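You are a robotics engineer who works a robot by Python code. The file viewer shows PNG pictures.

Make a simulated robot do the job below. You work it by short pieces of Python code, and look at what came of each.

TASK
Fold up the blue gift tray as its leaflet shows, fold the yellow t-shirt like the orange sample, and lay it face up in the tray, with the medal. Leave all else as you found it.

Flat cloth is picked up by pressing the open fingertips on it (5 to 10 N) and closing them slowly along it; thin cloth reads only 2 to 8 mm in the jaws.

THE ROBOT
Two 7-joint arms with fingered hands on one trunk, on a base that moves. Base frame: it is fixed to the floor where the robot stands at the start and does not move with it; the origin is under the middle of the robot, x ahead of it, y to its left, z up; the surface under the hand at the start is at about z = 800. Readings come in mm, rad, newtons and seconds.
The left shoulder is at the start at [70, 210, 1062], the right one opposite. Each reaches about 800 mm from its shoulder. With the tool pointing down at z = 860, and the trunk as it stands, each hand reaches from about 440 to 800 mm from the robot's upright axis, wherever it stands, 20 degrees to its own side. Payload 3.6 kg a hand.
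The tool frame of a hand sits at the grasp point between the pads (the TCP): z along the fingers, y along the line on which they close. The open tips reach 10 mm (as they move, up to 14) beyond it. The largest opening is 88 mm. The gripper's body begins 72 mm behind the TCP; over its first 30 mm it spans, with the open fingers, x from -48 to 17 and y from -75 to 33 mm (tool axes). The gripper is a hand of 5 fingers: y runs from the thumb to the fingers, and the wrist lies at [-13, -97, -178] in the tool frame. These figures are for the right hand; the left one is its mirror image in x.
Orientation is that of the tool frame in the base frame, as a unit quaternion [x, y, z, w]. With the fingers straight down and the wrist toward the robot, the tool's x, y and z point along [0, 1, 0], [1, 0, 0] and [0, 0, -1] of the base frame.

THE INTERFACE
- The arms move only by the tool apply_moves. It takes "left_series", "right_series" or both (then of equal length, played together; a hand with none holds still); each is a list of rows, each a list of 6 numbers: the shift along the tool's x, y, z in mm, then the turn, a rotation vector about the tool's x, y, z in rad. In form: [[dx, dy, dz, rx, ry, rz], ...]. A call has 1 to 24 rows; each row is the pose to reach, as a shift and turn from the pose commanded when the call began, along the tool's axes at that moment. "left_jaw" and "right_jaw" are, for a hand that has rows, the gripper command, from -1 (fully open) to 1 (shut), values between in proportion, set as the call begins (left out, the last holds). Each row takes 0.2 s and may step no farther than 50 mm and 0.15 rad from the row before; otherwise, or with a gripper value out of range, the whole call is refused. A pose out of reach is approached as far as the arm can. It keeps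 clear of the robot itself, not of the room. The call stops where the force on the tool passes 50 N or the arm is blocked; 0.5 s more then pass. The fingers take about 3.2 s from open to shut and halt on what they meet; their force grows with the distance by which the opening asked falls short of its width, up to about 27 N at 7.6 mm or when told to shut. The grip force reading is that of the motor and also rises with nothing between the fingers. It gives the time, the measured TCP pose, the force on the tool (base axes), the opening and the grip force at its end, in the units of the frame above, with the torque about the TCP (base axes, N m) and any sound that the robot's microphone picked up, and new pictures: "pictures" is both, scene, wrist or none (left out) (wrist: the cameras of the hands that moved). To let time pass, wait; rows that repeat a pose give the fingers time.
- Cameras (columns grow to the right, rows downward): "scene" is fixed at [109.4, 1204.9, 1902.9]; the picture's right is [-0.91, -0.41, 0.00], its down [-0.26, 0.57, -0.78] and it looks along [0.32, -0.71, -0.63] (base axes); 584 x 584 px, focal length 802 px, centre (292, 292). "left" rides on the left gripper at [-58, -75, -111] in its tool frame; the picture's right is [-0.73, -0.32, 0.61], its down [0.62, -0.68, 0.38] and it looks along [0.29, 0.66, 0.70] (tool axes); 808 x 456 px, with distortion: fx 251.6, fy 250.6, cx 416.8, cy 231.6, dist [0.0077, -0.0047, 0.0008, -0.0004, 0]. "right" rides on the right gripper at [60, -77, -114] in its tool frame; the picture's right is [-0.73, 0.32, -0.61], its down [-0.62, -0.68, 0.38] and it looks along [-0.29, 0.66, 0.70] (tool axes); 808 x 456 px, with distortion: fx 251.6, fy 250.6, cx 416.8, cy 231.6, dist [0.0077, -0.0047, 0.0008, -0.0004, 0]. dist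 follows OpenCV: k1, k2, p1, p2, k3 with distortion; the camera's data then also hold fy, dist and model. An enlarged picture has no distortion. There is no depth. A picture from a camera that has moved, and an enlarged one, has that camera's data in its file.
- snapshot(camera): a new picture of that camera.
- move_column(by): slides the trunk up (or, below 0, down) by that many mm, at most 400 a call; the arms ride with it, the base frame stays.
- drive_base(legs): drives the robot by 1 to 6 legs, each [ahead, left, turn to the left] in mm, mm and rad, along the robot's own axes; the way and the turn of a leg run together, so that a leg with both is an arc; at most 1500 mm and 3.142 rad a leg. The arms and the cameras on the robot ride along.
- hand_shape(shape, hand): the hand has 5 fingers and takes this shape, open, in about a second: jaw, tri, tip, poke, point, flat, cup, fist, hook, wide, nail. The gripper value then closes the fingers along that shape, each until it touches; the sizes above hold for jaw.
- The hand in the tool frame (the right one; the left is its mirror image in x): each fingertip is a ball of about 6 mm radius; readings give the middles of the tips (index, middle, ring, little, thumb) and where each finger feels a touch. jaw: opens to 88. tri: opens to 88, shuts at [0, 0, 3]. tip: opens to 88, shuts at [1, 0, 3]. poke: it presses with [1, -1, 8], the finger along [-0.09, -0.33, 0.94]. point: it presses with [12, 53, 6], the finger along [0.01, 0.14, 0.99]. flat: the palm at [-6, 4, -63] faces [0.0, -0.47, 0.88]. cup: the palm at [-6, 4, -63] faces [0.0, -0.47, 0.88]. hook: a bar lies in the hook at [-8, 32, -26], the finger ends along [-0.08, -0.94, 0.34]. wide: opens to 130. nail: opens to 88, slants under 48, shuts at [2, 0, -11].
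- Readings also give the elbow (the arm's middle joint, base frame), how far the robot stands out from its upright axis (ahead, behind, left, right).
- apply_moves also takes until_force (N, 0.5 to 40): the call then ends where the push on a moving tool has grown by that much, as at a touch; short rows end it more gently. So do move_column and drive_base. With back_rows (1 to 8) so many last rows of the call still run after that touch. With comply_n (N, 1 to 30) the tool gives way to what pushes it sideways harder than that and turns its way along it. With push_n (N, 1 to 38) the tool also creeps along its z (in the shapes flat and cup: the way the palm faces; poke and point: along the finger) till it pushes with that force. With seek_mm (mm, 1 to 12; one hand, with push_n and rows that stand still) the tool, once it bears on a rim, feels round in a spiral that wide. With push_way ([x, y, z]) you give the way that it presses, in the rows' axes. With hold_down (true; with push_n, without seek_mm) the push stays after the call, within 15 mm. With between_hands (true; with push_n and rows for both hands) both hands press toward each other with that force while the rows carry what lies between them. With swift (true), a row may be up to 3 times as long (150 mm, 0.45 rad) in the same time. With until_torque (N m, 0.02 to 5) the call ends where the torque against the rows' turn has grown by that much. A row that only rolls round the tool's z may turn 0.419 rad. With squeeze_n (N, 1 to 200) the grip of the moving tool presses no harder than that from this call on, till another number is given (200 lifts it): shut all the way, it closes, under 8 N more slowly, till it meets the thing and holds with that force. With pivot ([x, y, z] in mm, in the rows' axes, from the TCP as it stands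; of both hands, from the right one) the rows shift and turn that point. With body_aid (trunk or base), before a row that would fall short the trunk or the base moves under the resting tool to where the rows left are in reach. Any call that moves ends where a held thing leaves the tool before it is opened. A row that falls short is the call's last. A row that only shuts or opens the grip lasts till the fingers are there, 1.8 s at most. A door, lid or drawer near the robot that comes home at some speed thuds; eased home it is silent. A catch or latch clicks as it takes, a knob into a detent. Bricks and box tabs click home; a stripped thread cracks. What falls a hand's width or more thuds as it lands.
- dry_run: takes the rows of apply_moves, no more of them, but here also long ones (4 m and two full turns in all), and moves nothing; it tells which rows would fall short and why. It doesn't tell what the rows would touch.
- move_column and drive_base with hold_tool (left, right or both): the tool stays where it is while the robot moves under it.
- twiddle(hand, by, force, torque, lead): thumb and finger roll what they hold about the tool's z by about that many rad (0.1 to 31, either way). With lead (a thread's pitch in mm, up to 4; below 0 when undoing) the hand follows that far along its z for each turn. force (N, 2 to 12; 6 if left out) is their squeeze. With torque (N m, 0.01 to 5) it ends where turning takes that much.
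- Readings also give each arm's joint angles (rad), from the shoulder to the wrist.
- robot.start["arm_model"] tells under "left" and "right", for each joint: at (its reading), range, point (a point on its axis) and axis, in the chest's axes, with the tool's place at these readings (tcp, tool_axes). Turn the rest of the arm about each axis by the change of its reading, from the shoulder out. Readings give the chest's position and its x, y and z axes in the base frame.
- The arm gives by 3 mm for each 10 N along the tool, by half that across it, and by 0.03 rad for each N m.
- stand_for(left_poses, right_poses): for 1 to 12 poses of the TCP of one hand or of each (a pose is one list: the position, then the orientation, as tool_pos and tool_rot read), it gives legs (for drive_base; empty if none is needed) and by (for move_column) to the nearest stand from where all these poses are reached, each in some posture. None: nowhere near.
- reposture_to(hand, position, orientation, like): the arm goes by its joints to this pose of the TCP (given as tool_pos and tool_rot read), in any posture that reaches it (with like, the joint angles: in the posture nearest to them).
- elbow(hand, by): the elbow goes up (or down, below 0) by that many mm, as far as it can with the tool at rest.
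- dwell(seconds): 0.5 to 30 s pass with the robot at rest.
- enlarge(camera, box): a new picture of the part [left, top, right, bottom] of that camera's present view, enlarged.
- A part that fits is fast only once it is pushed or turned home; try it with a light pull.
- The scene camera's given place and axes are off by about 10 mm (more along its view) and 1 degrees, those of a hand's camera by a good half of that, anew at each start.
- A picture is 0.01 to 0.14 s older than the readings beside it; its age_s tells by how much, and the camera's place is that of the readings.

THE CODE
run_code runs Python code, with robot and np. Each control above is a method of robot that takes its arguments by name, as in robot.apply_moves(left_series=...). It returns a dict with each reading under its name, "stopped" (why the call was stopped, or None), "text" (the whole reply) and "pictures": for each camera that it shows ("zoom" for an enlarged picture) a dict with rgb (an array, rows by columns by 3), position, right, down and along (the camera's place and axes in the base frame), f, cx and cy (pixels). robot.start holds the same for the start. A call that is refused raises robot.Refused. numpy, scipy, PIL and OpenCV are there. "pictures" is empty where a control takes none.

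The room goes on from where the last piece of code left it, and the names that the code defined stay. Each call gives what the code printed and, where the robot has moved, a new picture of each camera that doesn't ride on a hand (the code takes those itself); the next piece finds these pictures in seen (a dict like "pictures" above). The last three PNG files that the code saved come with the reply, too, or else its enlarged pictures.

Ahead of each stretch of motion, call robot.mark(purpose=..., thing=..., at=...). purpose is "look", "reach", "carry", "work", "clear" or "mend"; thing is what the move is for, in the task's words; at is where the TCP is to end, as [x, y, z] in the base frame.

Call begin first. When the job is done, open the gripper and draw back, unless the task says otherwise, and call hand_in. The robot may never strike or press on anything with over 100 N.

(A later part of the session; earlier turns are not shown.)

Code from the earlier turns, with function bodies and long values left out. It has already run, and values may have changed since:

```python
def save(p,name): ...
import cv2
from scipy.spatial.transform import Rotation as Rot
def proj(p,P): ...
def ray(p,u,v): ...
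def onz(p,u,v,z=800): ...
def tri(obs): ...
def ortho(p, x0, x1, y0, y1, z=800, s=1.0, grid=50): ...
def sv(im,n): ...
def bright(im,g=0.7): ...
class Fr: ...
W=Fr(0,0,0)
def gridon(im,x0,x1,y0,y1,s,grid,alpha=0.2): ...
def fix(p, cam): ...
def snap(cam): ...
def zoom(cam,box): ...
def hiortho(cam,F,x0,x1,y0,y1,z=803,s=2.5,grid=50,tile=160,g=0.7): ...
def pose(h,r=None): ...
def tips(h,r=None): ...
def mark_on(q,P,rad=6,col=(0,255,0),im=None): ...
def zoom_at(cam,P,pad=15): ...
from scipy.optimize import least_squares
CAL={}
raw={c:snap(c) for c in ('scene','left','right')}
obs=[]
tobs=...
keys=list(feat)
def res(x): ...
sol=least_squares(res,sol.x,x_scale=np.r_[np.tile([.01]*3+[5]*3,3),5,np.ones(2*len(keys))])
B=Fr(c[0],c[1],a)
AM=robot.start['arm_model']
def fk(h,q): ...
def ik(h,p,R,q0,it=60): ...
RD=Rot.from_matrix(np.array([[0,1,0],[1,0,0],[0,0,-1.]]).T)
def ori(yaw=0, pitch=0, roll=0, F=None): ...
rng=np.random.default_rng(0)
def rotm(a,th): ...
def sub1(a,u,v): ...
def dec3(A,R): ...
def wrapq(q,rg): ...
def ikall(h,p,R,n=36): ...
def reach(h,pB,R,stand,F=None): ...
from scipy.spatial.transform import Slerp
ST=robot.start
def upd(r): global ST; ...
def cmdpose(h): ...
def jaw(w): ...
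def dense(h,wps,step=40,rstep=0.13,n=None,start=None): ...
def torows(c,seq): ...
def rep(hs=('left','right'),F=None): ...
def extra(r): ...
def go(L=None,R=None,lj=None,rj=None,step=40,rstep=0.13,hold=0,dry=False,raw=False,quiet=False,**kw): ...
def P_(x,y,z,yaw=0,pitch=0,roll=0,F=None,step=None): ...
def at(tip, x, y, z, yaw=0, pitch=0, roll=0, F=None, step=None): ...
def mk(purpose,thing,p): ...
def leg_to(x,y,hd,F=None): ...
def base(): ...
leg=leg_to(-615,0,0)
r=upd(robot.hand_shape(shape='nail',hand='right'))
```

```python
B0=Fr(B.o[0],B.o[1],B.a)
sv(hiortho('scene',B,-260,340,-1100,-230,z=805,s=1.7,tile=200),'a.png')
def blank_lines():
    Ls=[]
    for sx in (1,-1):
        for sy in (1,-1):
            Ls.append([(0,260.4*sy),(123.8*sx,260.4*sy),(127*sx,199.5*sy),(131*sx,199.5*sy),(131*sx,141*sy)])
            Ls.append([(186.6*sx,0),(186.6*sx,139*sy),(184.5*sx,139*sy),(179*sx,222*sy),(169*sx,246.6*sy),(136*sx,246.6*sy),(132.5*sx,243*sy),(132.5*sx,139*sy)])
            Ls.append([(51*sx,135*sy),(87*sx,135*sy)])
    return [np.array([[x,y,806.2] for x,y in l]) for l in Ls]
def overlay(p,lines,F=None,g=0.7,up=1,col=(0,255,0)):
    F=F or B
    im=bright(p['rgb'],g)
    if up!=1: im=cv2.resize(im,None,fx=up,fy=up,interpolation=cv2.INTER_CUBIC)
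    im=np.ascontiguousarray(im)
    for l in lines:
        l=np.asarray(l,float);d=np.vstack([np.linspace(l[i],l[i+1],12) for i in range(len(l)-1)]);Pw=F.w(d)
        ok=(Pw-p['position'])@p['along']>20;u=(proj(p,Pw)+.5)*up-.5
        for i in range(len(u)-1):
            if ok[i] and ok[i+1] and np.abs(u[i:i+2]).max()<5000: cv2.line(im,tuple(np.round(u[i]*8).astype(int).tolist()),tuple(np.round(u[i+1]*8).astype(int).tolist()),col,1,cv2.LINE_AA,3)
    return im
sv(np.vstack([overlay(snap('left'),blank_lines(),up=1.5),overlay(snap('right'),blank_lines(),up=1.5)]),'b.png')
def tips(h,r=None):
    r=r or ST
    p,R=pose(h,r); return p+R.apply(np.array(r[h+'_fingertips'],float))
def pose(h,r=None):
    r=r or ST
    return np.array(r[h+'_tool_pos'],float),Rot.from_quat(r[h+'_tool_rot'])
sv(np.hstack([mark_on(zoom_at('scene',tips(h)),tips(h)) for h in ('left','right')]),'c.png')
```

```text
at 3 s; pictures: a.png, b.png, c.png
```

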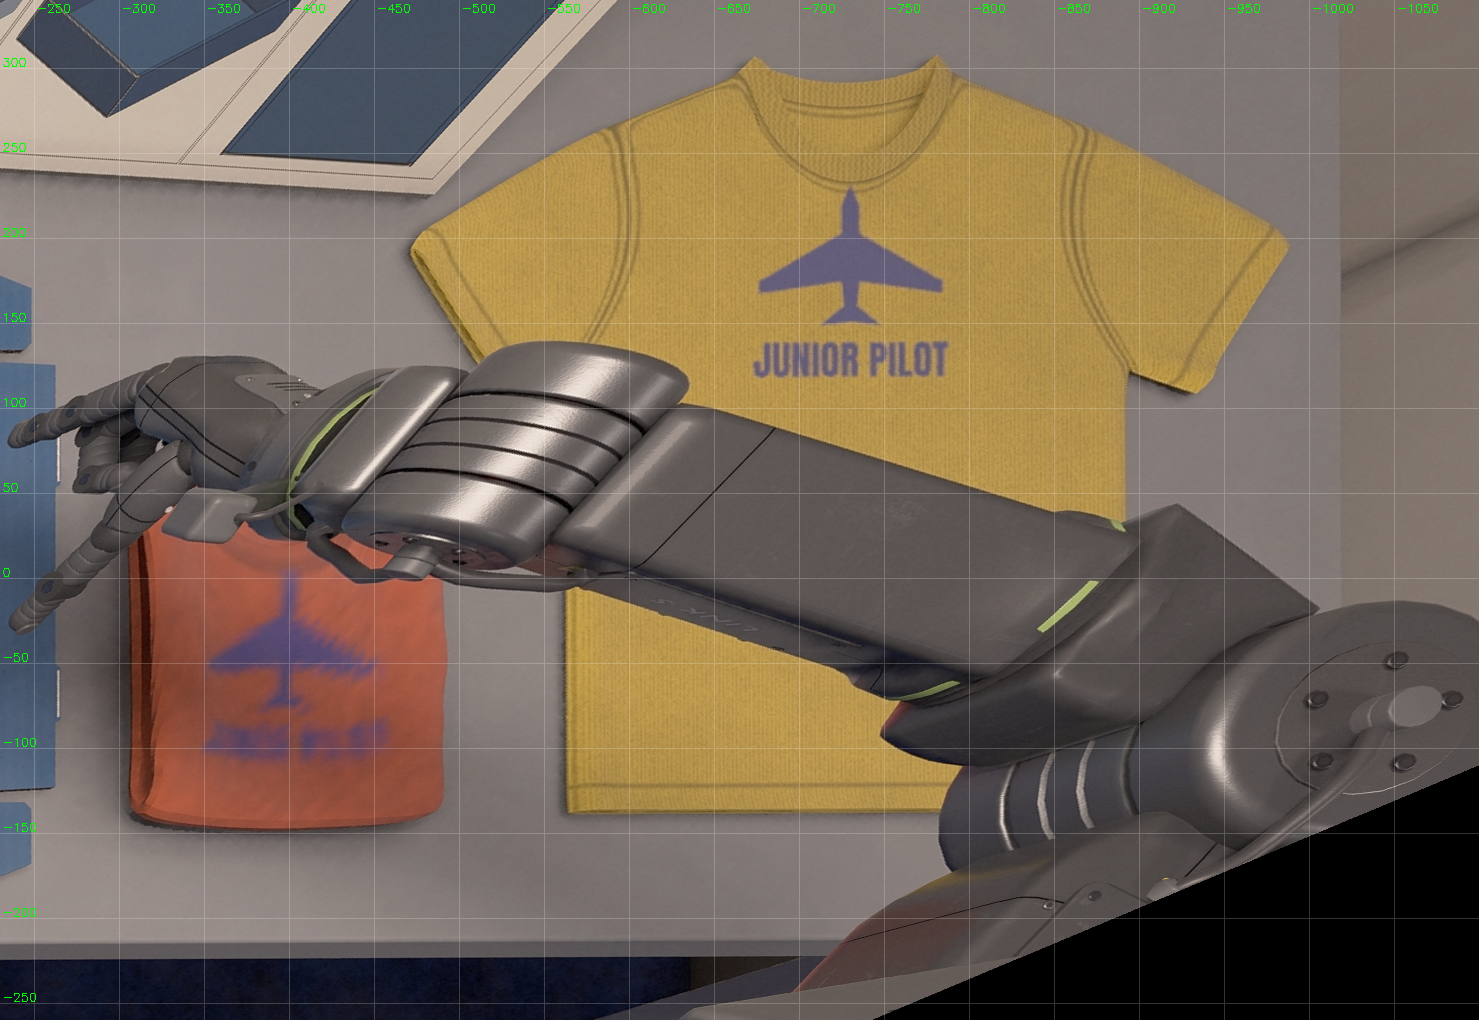

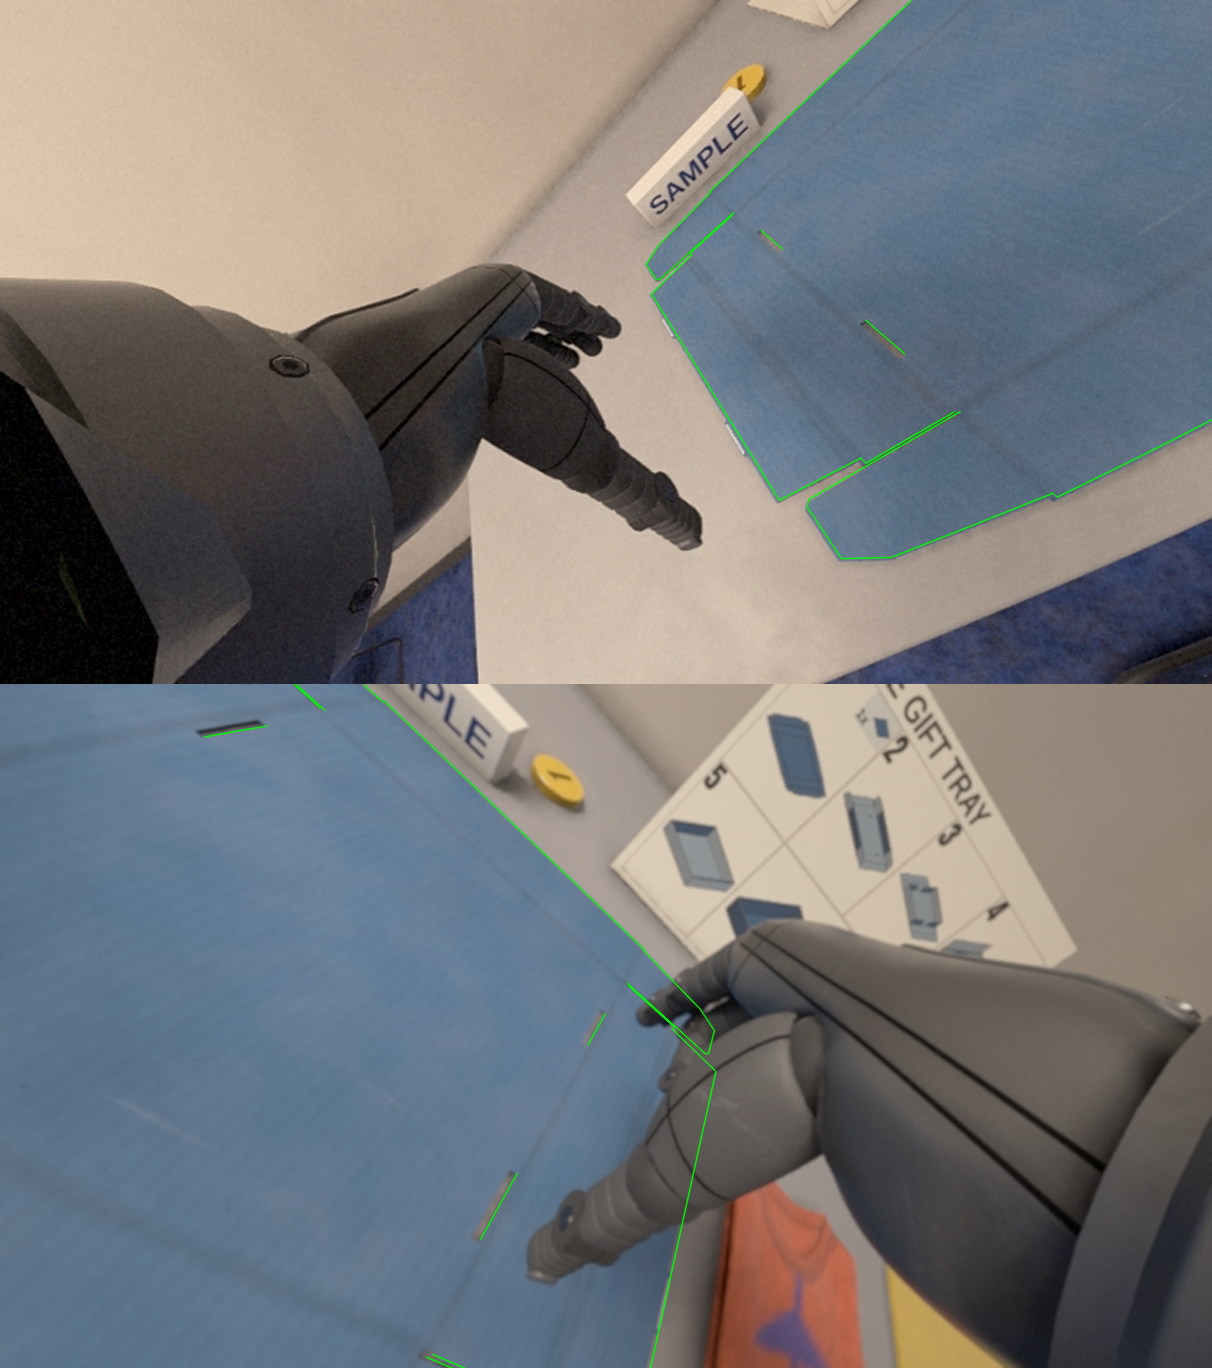

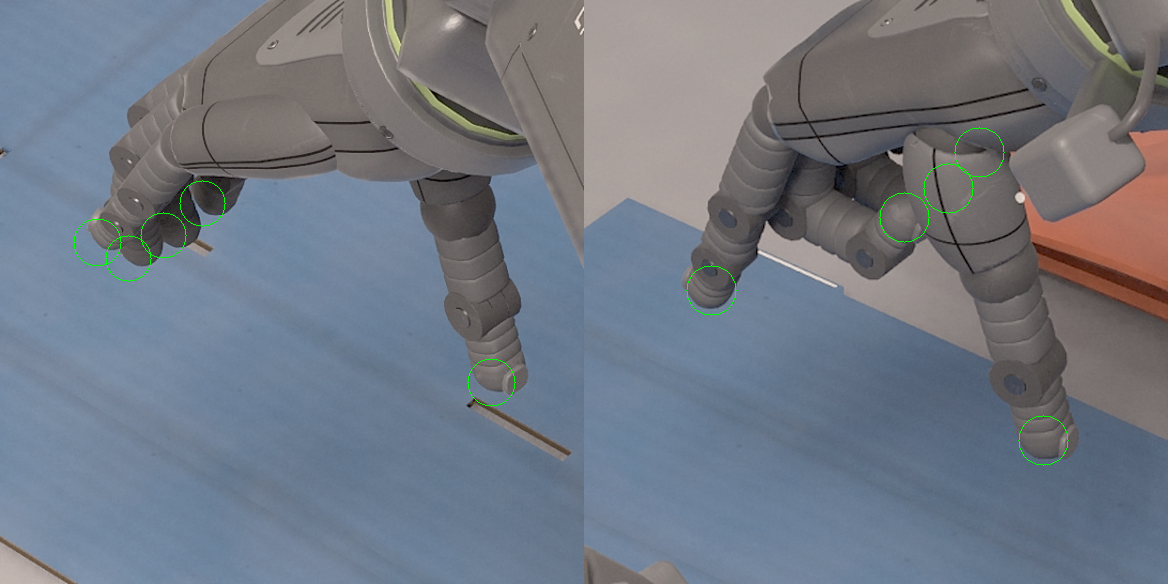

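```python
Lw=[P_(-10,80,826,-60)];Rw=[P_(-176,-20,838,0,-10)]
go(L=Lw,R=Rw,dry=True)
mk('reach','blue gift tray',Rw[-1])
go(L=Lw,R=Rw,rj=jaw(32),step=25,rstep=0.1,hold=1)
print(ST['right_fingertips'],B.l(tips('right')).round(1),B.l(tips('left')).round(1),ST['left_elbow'],ST['right_elbow'])
T=tips('right')[[0,4]]
q=zoom_at('scene',T,20);sv(np.hstack([bright(q['rgb'],.55),mark_on(q,T)]),'a.png')
q=zoom_at('right',T,40);sv(np.vstack([mark_on(q,T),overlay(snap('right'),blank_lines())]),'b.png')
q=zoom_at('left',T,20);sv(np.vstack([mark_on(q,T),overlay(snap('left'),blank_lines())]),'c.png')
```

```text
dry 9 left hand would fall short: row 8, 9 (row 8: joint 1, 2 at its end (1 is at the shoulder); short by 22.0 mm and 0.087 rad; another posture of the arm reaches the last pose; with body_aid the robot looks for a place from which the rows are in reach)
left fingertips at the last pose, as now bent (base frame): [[582.0, 106.0, 825.0], [596.0, 108.0, 824.0], [609.0, 112.0, 827.0], [621.0, 117.0, 843.0], [561.0, 203.0, 826.0]]
right fingertips at the last pose, as now bent (base frame): [[434.0, 88.0, 845.0], [376.0, 95.0, 876.0], [370.0, 83.0, 878.0], [365.0, 74.0, 884.0], [340.0, 113.0, 829.0]]
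  > left hand out of reach, approached as far as the arm can: row 9 (row 9: joint 1, 2 at its end (1 is at the shoulder); short by 4.0 mm and 0.017 rad)
  > left joints allow a turn about the tool's z of: [0.0, 0.0]
  > right joints allow a turn about the tool's z of: [4.712, -1.047]
L tcp [-29.4 115.1 855.9] y [ 0.67 -0.74  0.  ] z [ 0.  0. -1.] F [0.4 0.5 0.1] w 87.7 g 0.0 q [-1.14  2.56  0.85  1.6   1.99 -0.46 -0.07]
R tcp [-153.5  -38.4  852.7] y [0.99 0.   0.14] z [ 0.14 -0.   -0.99] F [0.1 0.2 0.7] w 32.0 g 0.0 q [ 1.99  0.4  -2.15  2.25 -2.32  1.28 -1.08]
[[0.9, 22.1, -10.9], [-7.9, -2.9, -38.8], [-21.2, -6.3, -45.9], [-30.8, -6.7, -52.4], [1.0, -21.6, -11.8]] [[-133.1  -37.5  866.6]
 [-161.8  -46.2  890.7]
 [-166.1  -59.5  897.3]
 [-167.4  -69.1  903.7]
 [-176.5  -37.4  861.4]] [[ -0.2  74.9 854. ]
 [ 10.9  83.5 852.7]
 [ 21.1  94.  855.9]
 [ 29.2 102.9 871.7]
 [-63.7 152.5 854.1]] [374.0, 504.0, 1155.0] [223.0, -148.0, 1167.0]
at 6 s; pictures: scene, a.png, b.png, c.png
```

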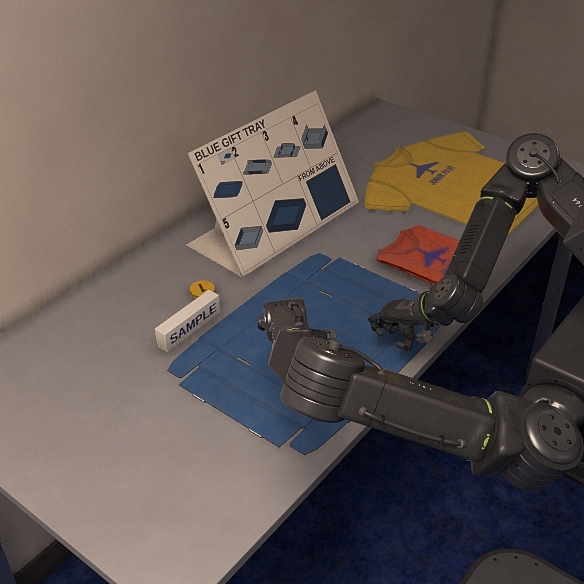

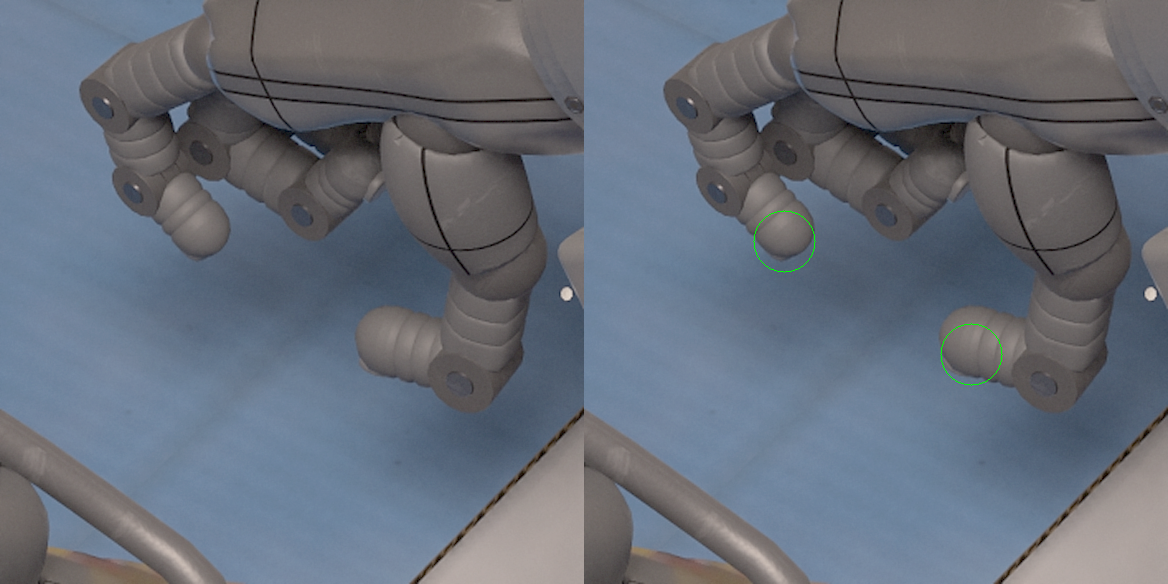

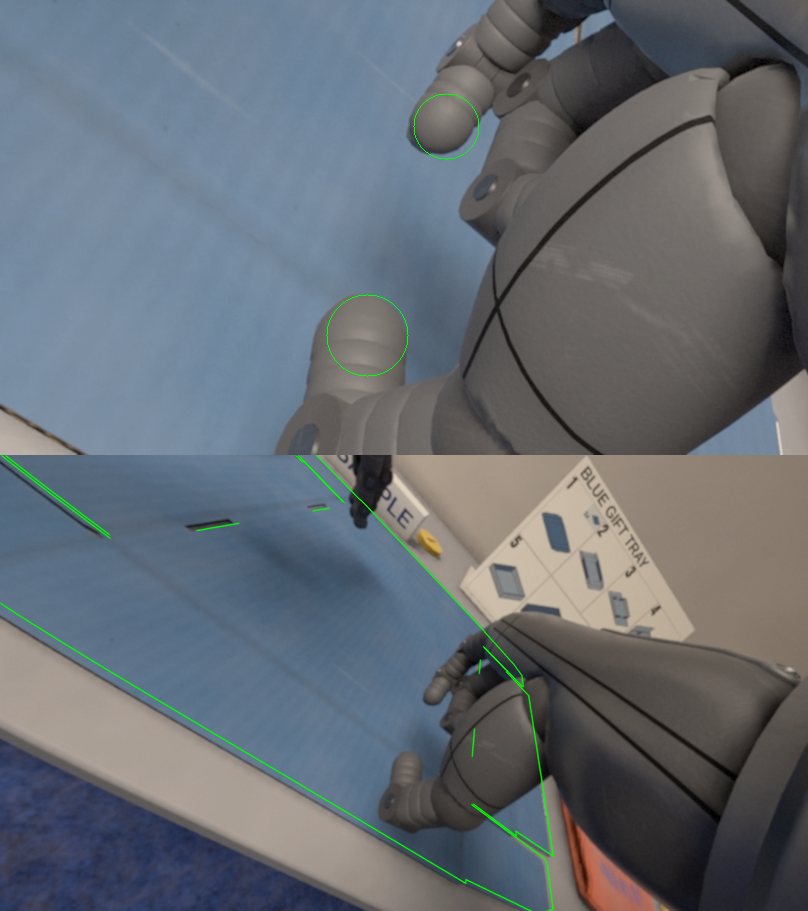

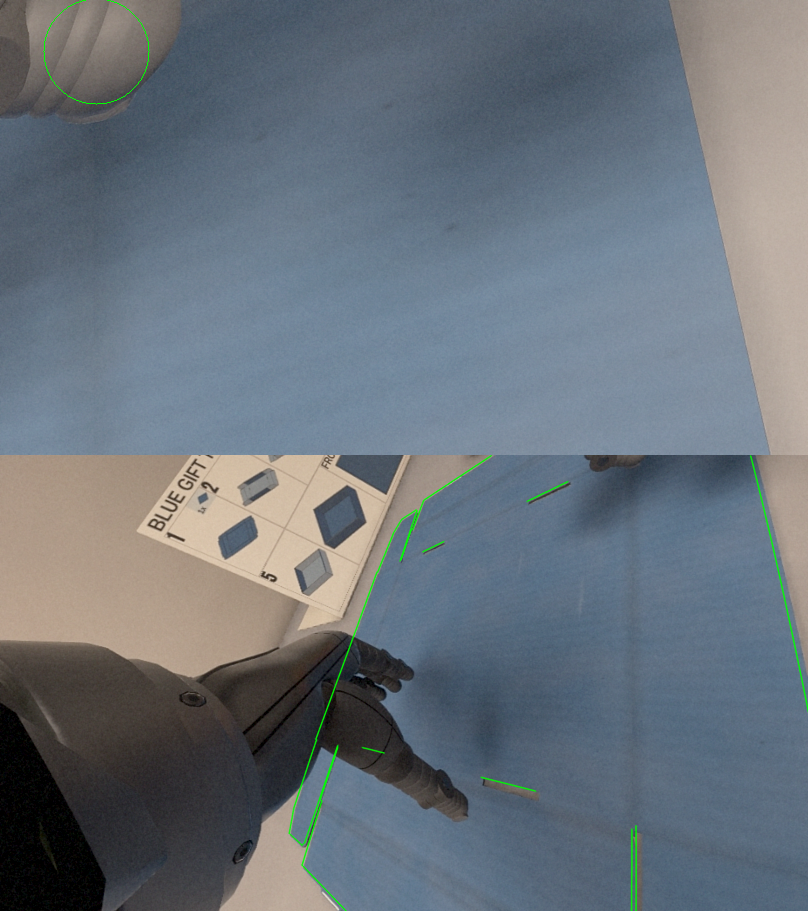

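```python
qs=zoom_at('scene',T,20);qr=zoom_at('right',T,40)
p,R=pose('right')
def tool(X,h='right'):
    p,R=pose(h);return R.inv().apply(X-p)
def onplane(q,u,v,p0,n):
    o,d=ray(q,u,v);return o+d*((p0-o)@n)/(d@n)
ex=R.apply([1,0,0])
for nm,(a,b) in dict(thumbIP=((460,382),(311,436)),thumbtip=((385,338),(365,332)),indexDIP=((133,188),(456,50)),indextip=((200,228),(443,123))).items():
    X,e=tri([(qs,*a),(qr,*b)]);print(nm,tool(X).round(1),np.round(e,1))
# side view of the hand in its own plane
def side(q,h,x=1,y0=-70,y1=70,z0=-70,z1=15,s=7):
    p,R=pose(h);Y,Z=np.meshgrid(np.arange(y0,y1,1/s),np.arange(z0,z1,1/s))
    Pw=p+R.apply(np.stack([np.full_like(Y,x),Y,Z],-1).reshape(-1,3));uv=proj(q,Pw).reshape(*Y.shape,2).astype(np.float32)
    return bright(cv2.remap(np.asarray(q['rgb']).astype(np.uint8),uv[...,0],uv[...,1],cv2.INTER_CUBIC),.55)
q2=zoom_at('right',T[1:],35);sv(bright(q2['rgb'],.6),'b.png')
q3=zoom('left',[560,0,680,68]);sv(bright(q3['rgb'],.6),'c.png')
sv(side(qs,'right'),'a.png')
```

```text
thumbIP [ 11.1 -42.3 -26.8] [1. 1.]
thumbtip [  2.7 -22.  -15.8] [1.5 1.5]
indexDIP [  5.4  36.5 -15.7] [2. 2.]
indextip [  0.8  22.6 -12. ] [1.4 1.4]
at 6 s; pictures: b.png, c.png, a.png
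```

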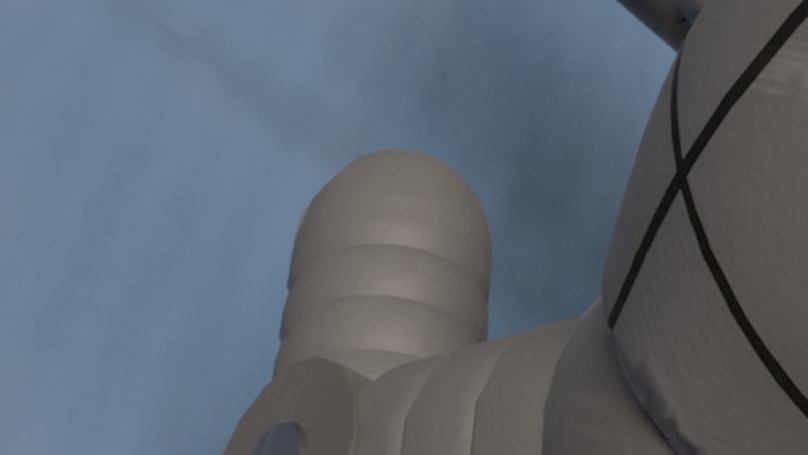

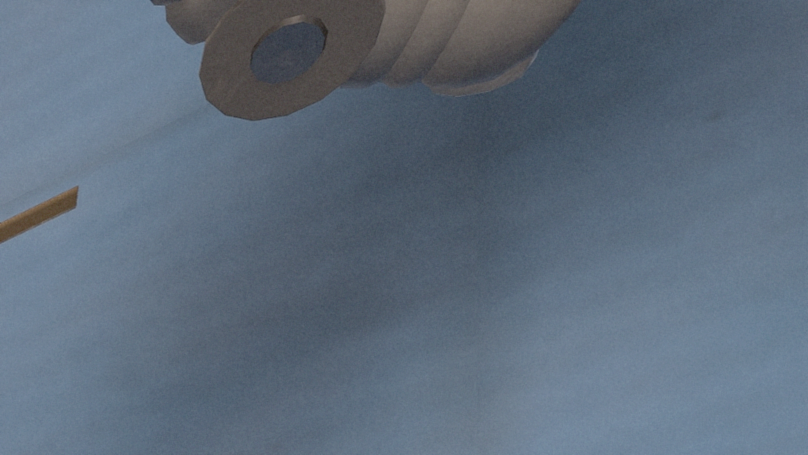

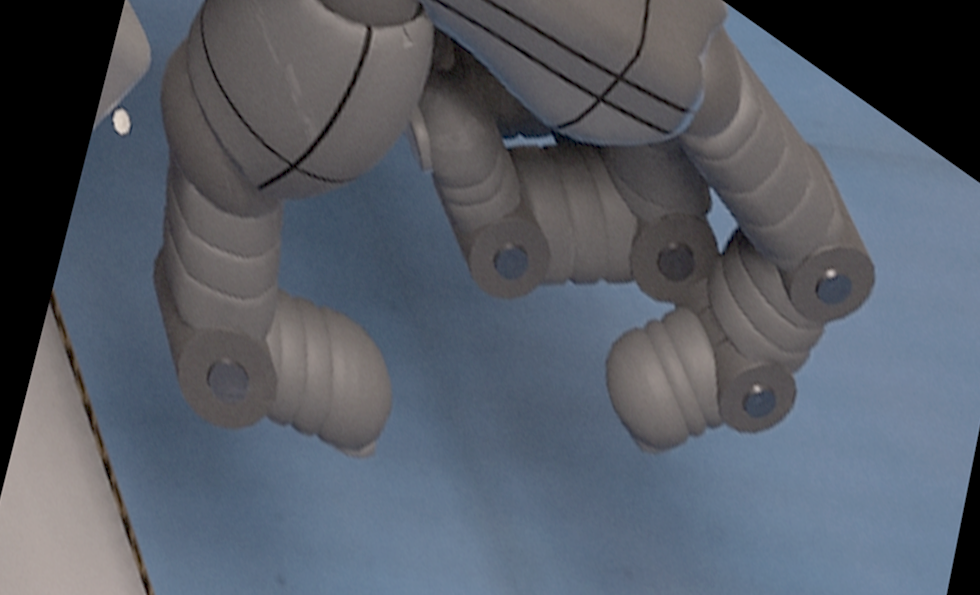

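```python
_go=go
def check(L=None,R=None,step=40,rstep=0.13,raw=False):
    W_={h:w for h,w in (('left',L),('right',R)) if w is not None}
    if raw: seq=W_
    else:
        N=max(len(dense(h,w,step,rstep)) for h,w in W_.items());seq={h:dense(h,w,step,rstep,N) for h,w in W_.items()}
    N=len(next(iter(seq.values())));idx=np.unique(np.linspace(0,N-1,min(N,24)).round().astype(int))
    r=robot.dry_run(**{h+'_series':torows(cmdpose(h),[s[i] for i in idx]) for h,s in seq.items()})
    t='\n'.join(l for l in r['text'].split('\n') if 'fingertips at' not in l)
    return ('short' not in t),t
def mv(L=None,R=None,**kw):
    ok,t=check(L,R,kw.get('step',40),kw.get('rstep',0.13),kw.get('raw',False))
    if not ok: raise RuntimeError('dry run: '+t)
    return go(L=L,R=R,**kw)
def repost(h,P,like=None):
    a=dict(hand=h,position=[float(v) for v in P[0]],orientation=[float(v) for v in P[1].as_quat()])
    if like is not None: a['like']=[float(v) for v in like]
    r=upd(robot.reposture_to(**a));extra(r);rep((h,));return r
mk('mend','blue gift tray',P_(-10,90,905,-60))
mv(L=[P_(-35,125,910,-45)],step=30)
repost('left',P_(-10,90,905,-60),[1.7,0.5,-1.9,1.3,1.9,-0.7,-0.3]);print(ST['left_elbow'],ST['time_s'])
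print(check(L=[P_(-10,80,810,-60)],R=[P_(-176,-20,812,0,-8)]))
```

```text
> left joints allow a turn about the tool's z of: [0.524, -0.873]
L tcp [-35.3 125.1 910.4] y [ 0.7  -0.71  0.  ] z [-0.   -0.01 -1.  ] F [ 0.6  0.1 -0.5] w 87.7 g 0.0 q [-1.02  2.51  0.86  1.65  2.02 -0.56 -0.02]
L tcp [ -9.7  90.4 905.2] y [ 0.5  -0.87  0.  ] z [-0. -0. -1.] F [ 0.6  0.4 -0.3] w 87.7 g 0.1 q [ 1.73  0.6  -1.75  1.39  1.92 -0.88 -0.34]
[389.0, 498.0, 1099.0] 11.5
(True, 'every row is in reach')
at 11 s; pictures: scene
```

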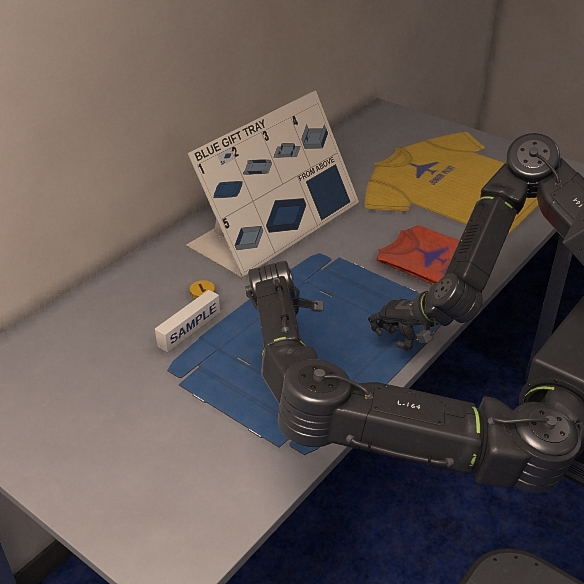

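```python
TH=np.array([1.0,-21.6,-11.8]);IX=np.array([0.9,22.1,-10.9])
Lw=[P_(-10,75,821,-60)];Rw=[at(TH,-200,-20,840,0,-8),at(TH,-200,-20,819,0,-8)]
mk('reach','blue gift tray',Rw[-1])
mv(L=Lw,R=Rw,step=20)
mk('work','blue gift tray',P_(-10,75,815))
r=go(L=[cmdpose('left')]*6,raw=True,push_n=12,hold_down=True)
print(B.l(tips('left')).round(1));print(r['text'])
r=go(R=[at(TH,-200,-20,805,0,-8)],step=2,until_force=3)
print(B.l(tips('right'))[[0,4]].round(1),ST['right_fingertips'])
```

```text
> left joints allow a turn about the tool's z of: [0.873, -2.269]
  > right joints allow a turn about the tool's z of: [4.712, -1.222]
L tcp [-10.7  75.1 820.6] y [ 0.5  -0.87 -0.  ] z [-0.  0. -1.] F [ 0.3  1.  -0.9] w 87.7 g 0.1 q [ 1.6   0.55 -1.81  1.37  1.84 -0.73 -0.34]
R tcp [-177.3  -20.9  810.3] y [0.99 0.   0.14] z [ 0.14 -0.   -0.99] F [ 0.1 -0.1  1.1] w 32.0 g 0.1 q [ 1.98  0.23 -2.27  2.25 -2.39  1.28 -0.85]
  > left_touch: [-, [6.5, 52.1, 9.5], -, -, [-0.3, -49.6, 7.2]]
  > left joints allow a turn about the tool's z of: [0.873, -2.443]
L tcp [-10.1  75.5 811.1] y [ 0.5  -0.87  0.02] z [ 0.02 -0.01 -1.  ] F [-1.8  2.5 12.8] w 88.1 g 0.1 q [ 1.57  0.55 -1.8   1.36  1.83 -0.7  -0.36]
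[[ 10.1  30.1 810.2]
 [ 22.8  36.2 808.9]
 [ 34.9  44.4 812.2]
 [ 44.5  51.7 828. ]
 [-36.  119.1 808.2]]
time_s: 14.7
left_tool_pos: [573.4, 149.8, 811.1]
left_tool_rot: [0.991, 0.133, 0.005, 0.01]
left_ft_force: [-1.1, 2.9, 12.8]
left_mean force: [-0.13, 1.7, 7.47]
left_still pressing with: 12
left_moment: [-0.52, -0.25, 0.03]
left_grip_width: 88.1
left_grip_force: 0.1
left_shape: jaw
left_fingertips: [[-5.2, 49.4, 1.9], [8.8, 50.5, 3.3], [23.4, 49.5, 0.1], [35.5, 48.3, -15.6], [-0.5, -50.7, 1.8]]
left_touch: [-, [6.5, 52.1, 9.5], -, -, [-0.3, -49.6, 7.2]]
left_joint angles: [1.566, 0.55, -1.801, 1.363, 1.831, -0.7, -0.36]
left_elbow: [394.0, 484.0, 1053.0]
right_tool_pos: [386.7, 100.0, 810.6]
right_tool_rot: [0.79, 0.609, 0.042, 0.058]
right_ft_force: [0.3, -0.2, 1.3]
right_mean force: [0.33, 0.32, 1.07]
right_moment: [0.04, 0.14, 0.01]
right_grip_width: 32.0
right_grip_force: 0.1
right_shape: nail
right_fingertips: [[0.9, 22.1, -10.9], [-7.9, -2.9, -38.8], [-21.2, -6.3, -45.9], [-30.8, -6.7, -52.4], [1.0, -21.6, -11.8]]
right_joint angles: [1.976, 0.229, -2.272, 2.25, -2.393, 1.281, -0.853]
right_elbow: [250.0, -103.0, 1163.0]
left joints allow a turn about the tool's z of: [0.873, -2.443]
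trunk travel left (down, up): [-598.0, 342.0]
robot x, y, heading: [-30.2, 236.2, -0.259]
stands out: [670.0, 270.0, 420.0, 330.0]
chest position: [-27.8, 238.0, 1060.8]
chest axes: [[0.9669, -0.2552, -0.001], [0.2552, 0.9669, -0.0008], [0.0012, 0.0005, 1.0]]
  > left_touch: [-, [6.6, 51.1, 10.6], -, -, -]
  > right_touch: [-, -, -, -, [-0.6, -24.4, -5.5]]
  > right joints allow a turn about the tool's z of: [4.712, -1.396]
R tcp [-177.1  -20.7  797.5] y [0.99 0.   0.14] z [ 0.14  0.   -0.99] F [-0.4 -0.   3.6] w 32.0 g 0.1 q [ 1.94  0.22 -2.29  2.23 -2.43  1.27 -0.84]
[[-156.7  -19.8  811.3]
 [-200.1  -19.7  806.3]] [[0.9, 22.1, -10.9], [-7.9, -2.9, -38.8], [-21.2, -6.3, -45.9], [-30.8, -6.7, -52.4], [1.0, -21.6, -11.8]]
at 17 s; pictures: scene
```

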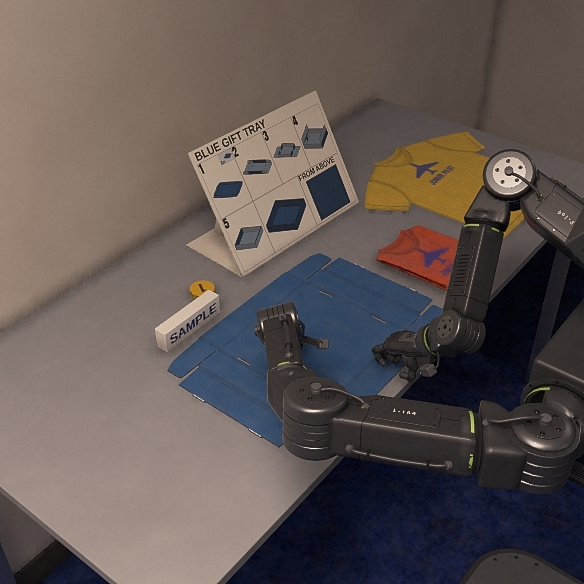

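```python
ZC=802.4
def res(x):
    CAL.update(scene=x[0:6],left=x[6:12],right=x[12:18]);z=x[18];pts=x[19:].reshape(-1,2);r=[]
    cams={c:fix(raw[c],c) for c in raw}
    for k,c,uv in obs:
        r+=list((onz(cams[c],uv[0],uv[1],z)[:2]-pts[keys.index(k)])/0.3)
    for c,q,P,uv in tobs:
        q2=fix(q,c);d=(P-q2['position'])@q2['along'];r+=list((proj(q2,P)-uv)*d/q['f']/2.0)
    r+=list(x[0:3]/0.012)+list(x[3:6]/[7,7,20])+list(x[6:9]/0.008)+list(x[9:12]/[4,4,12])+list(x[12:15]/0.008)+list(x[15:18]/[4,4,12])+[(z-ZC)/0.2]
    return np.array(r)
sol=least_squares(res,sol.x,x_scale=np.r_[np.tile([.01]*3+[5]*3,3),5,np.ones(2*len(keys))]);r=res(sol.x)
print(sol.x[:19].round(4),r[-19-24:-19].round(1))
PT={k:p for k,p in zip(keys,sol.x[19:].reshape(-1,2))}
for k in keys: print(k,B.l([*PT[k],0])[:2].round(1),end='; ')
sv(hiortho('right',B,-230,60,-180,300,z=ZC,s=3),'a.png')
sv(hiortho('left',B,-230,200,-280,200,z=ZC,s=2.5),'b.png')
T=tips('right')[[0,4]]
q=zoom_at('scene',T,20);sv(np.hstack([bright(q['rgb'],.55),mark_on(q,T)]),'c.png')
```

```text
[  0.0056  -0.0022   0.0071   4.7821   0.4683  -2.1126  -0.0043  -0.0115   0.005    1.6928   1.3612 -16.5019   0.001    0.0012   0.0006   2.6799   4.857
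  13.8963 802.4622] [-0.2  0.5  2.7 -2.7 -0.3  0.1  1.2 -0.1 -0.5  0.2 -0.5 -0.  -0.1  1.1 -0.7 -0.4  0.4 -0.  -0.1 -0.5  0.  -0.   0.5 -0.9]
1 [189.8 139.8]; 2 [ 190.  -139.7]; 3 [ 89.6 136.1]; 4 [ 53.2 136.1]; 5 [-50.  136.1]; 6 [-86.5 136.2]; 7 [  89.9 -136.3]; 8 [  53.2 -136.1]; 9 [ -49.3 -136.5]; 11 [171.7 248.5]; 12 [181.7 223.4]; 13 [ 182.8 -224. ]; 14 [ 172.6 -248.9]; 15 [-169.3  248.7]; 16 [-178.9  224.4]; 17 [-187.   140.3]; 18 [126.4 262.4]; 19 [-123.6  262.8]; 20 [133.5 201.1]; 21 [-130.7  201.1]; 22 [ 134.1 -201.3];
at 17 s; pictures: a.png, b.png, c.png
```

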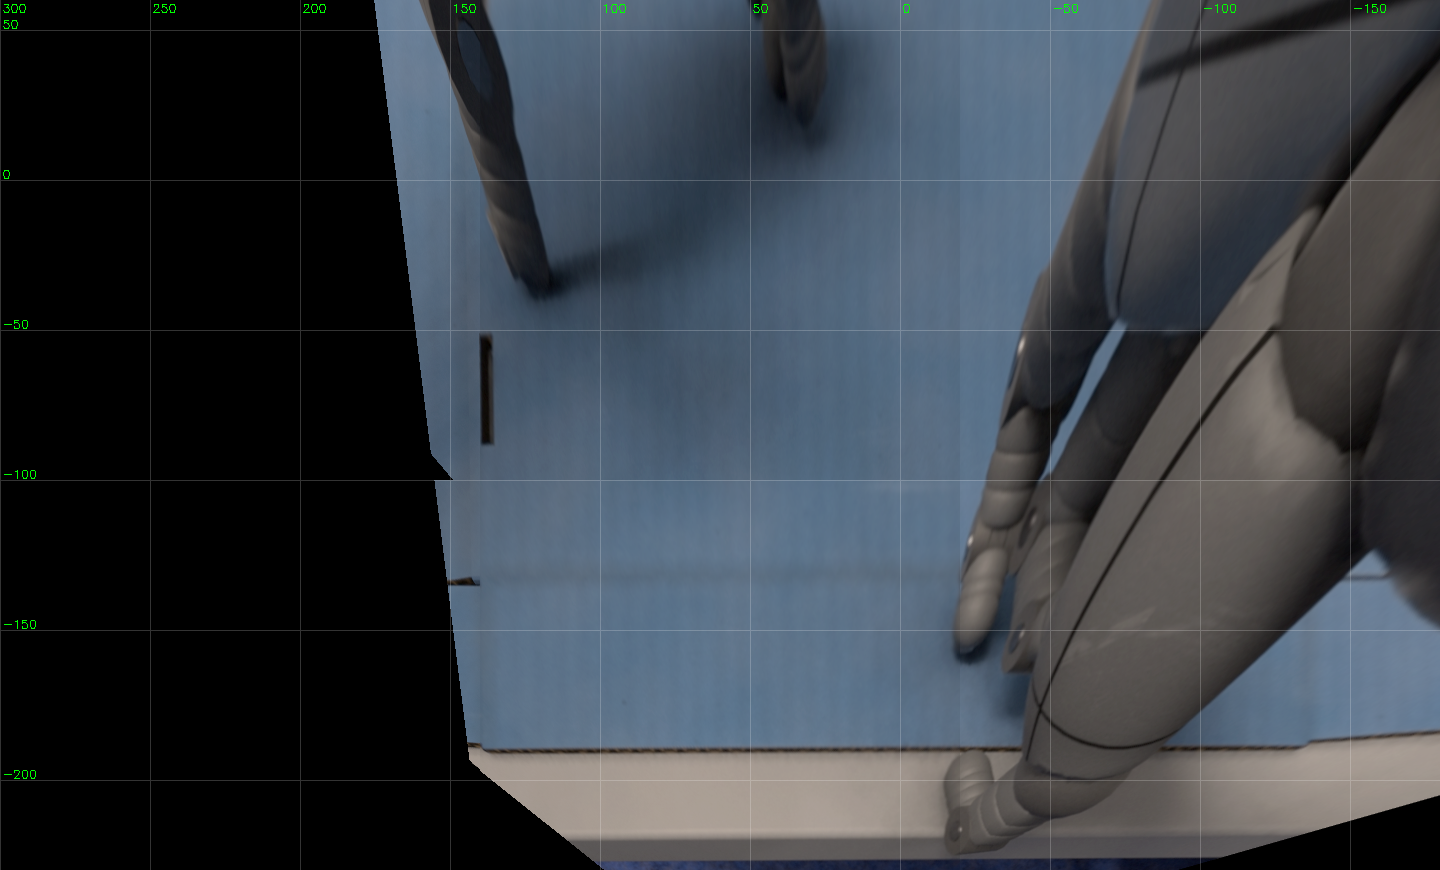

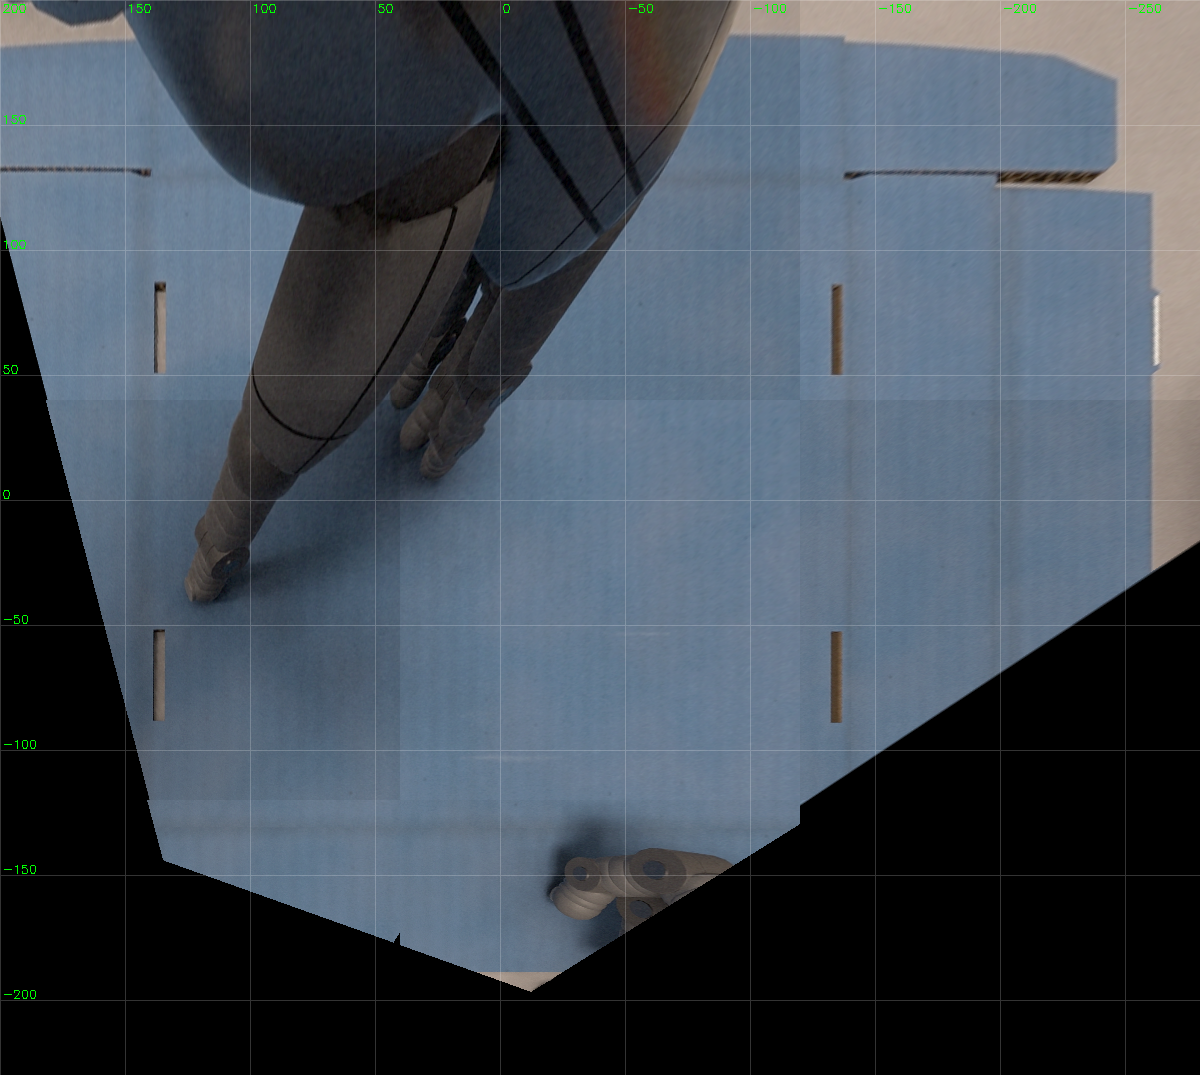

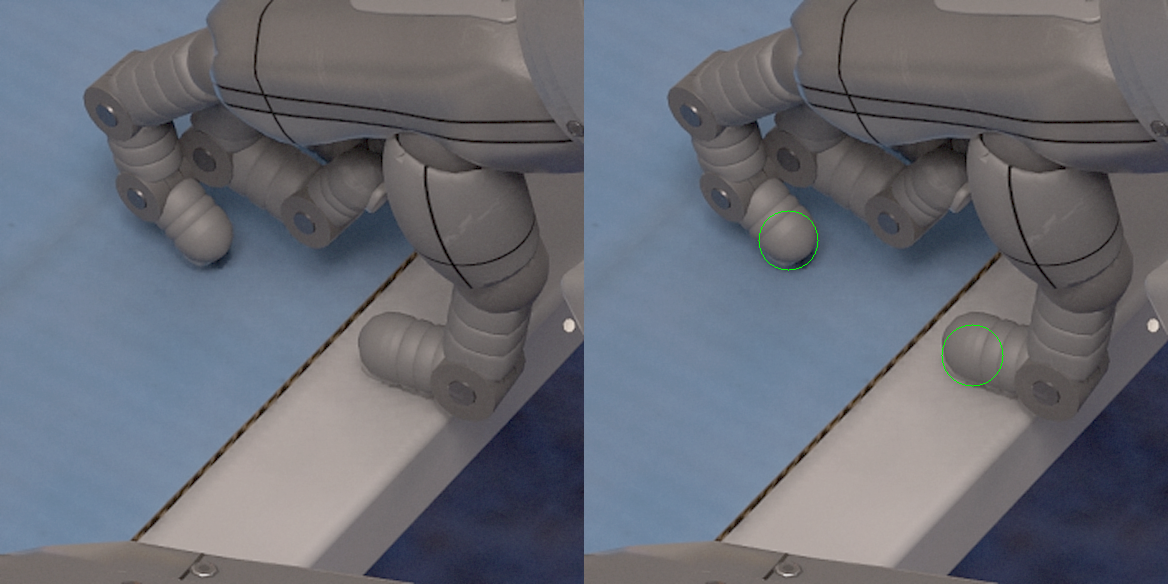

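```python
def shift(h,dx=0,dy=0,dz=0,F=None,base_=None):
    F=F or B
    p,R=base_ or cmdpose(h);return (p+F.R@np.array([dx,dy,dz],float),R)
mk('work','blue gift tray near wall',shift('right',11))
r=go(R=[shift('right',11,0,0.2)],step=1.5,until_force=8)
print(B.l(tips('right'))[[0,4]].round(1),ST['right_fingertips'],ST['right_moment']);rep(('left',))
T=tips('right')[[0,4]]
q=zoom_at('scene',T,20);sv(np.hstack([bright(q['rgb'],.55),mark_on(q,T)]),'c.png')
q=zoom_at('right',T[1:],60);sv(bright(q['rgb'],.6),'b.png')
```

```text
> left_touch: [-, [6.9, 56.1, 9.3], -, -, [0.3, -51.1, 7.4]]
  > right_touch: [-, -, -, -, [0.7, -22.5, -5.3]]
  > right joints allow a turn about the tool's z of: [4.712, -1.222]
R tcp [-167.3  -21.1  798.3] y [0.99 0.   0.13] z [ 0.13  0.   -0.99] F [-3.7  1.1  4.5] w 32.6 g 0.1 q [ 1.94  0.23 -2.29  2.2  -2.42  1.24 -0.87]
[[-146.8  -20.2  812.1]
 [-192.9  -19.1  806.3]] [[0.9, 22.1, -10.9], [-7.9, -2.9, -38.8], [-21.2, -6.3, -45.9], [-30.8, -6.7, -52.4], [2.0, -24.3, -11.3]] [0.0, 0.1, -0.06]
L tcp [ -9.9  75.  810.2] y [ 0.5  -0.87  0.02] z [ 0.01 -0.01 -1.  ] F [-1.1  2.3 11.1] w 88.1 g 0.1 q [ 1.56  0.55 -1.8   1.36  1.83 -0.7  -0.36]
at 19 s; pictures: scene, c.png, b.png
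```

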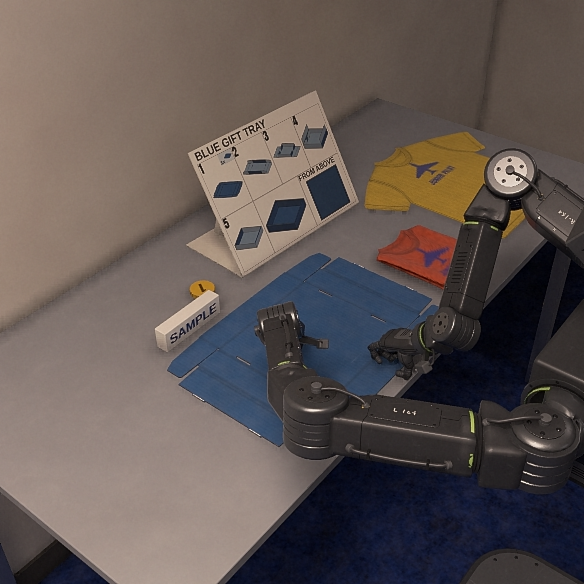

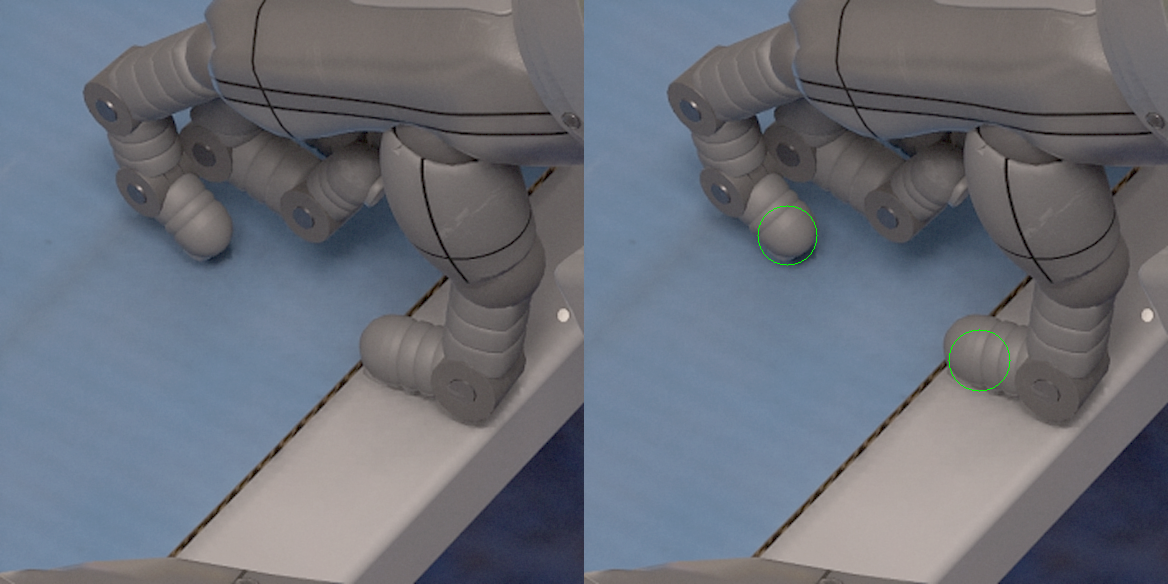

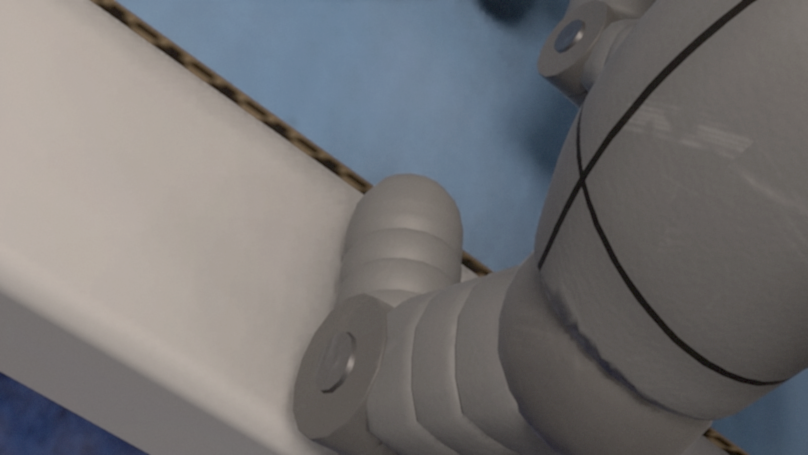

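```python
def arc_near(a,r,zc=802,x=-131):
    a=np.radians(a);return (x-r*np.cos(a),-20,zc+r*np.sin(a))
Rw=[at(TH,-186.5,-20,805.3,0,-8)]+[at(TH,*arc_near(a,55),0,-8) for a in (7,11,15,19,23)]
r=go(R=Rw,step=3)
print(B.l(tips('right'))[[0,4]].round(1),ST['right_fingertips'],ST['right_moment']);rep(('left',))
T=tips('right')[[0,4]]
q=zoom_at('scene',T,35);sv(np.hstack([bright(q['rgb'],.55),mark_on(q,T)]),'c.png')
sv(overlay(snap('right'),blank_lines()),'b.png')
```

```text
> left_touch: [-, [7.1, 54.2, 9.2], -, -, [0.2, -49.2, 6.4]]
  > right joints allow a turn about the tool's z of: [4.712, -1.222]
R tcp [-157.5  -21.9  814.2] y [ 0.99 -0.01  0.15] z [ 0.15  0.   -0.99] F [0.4 0.2 0.5] w 32.3 g 0.0 q [ 1.98  0.25 -2.27  2.2  -2.38  1.24 -0.9 ]
[[-137.2  -21.2  828.2]
 [-181.   -20.3  822.8]] [[0.9, 22.1, -10.9], [-7.9, -2.9, -38.8], [-21.2, -6.3, -45.9], [-30.8, -6.7, -52.4], [1.4, -22.1, -11.9]] [0.01, 0.08, -0.02]
L tcp [ -8.5  73.7 810.7] y [ 0.5  -0.86  0.02] z [ 0.02 -0.02 -1.  ] F [ 3.5 -0.2 11.9] w 83.3 g 0.0 q [ 1.56  0.55 -1.8   1.36  1.83 -0.7  -0.35]
at 21 s; pictures: scene, c.png, b.png
```

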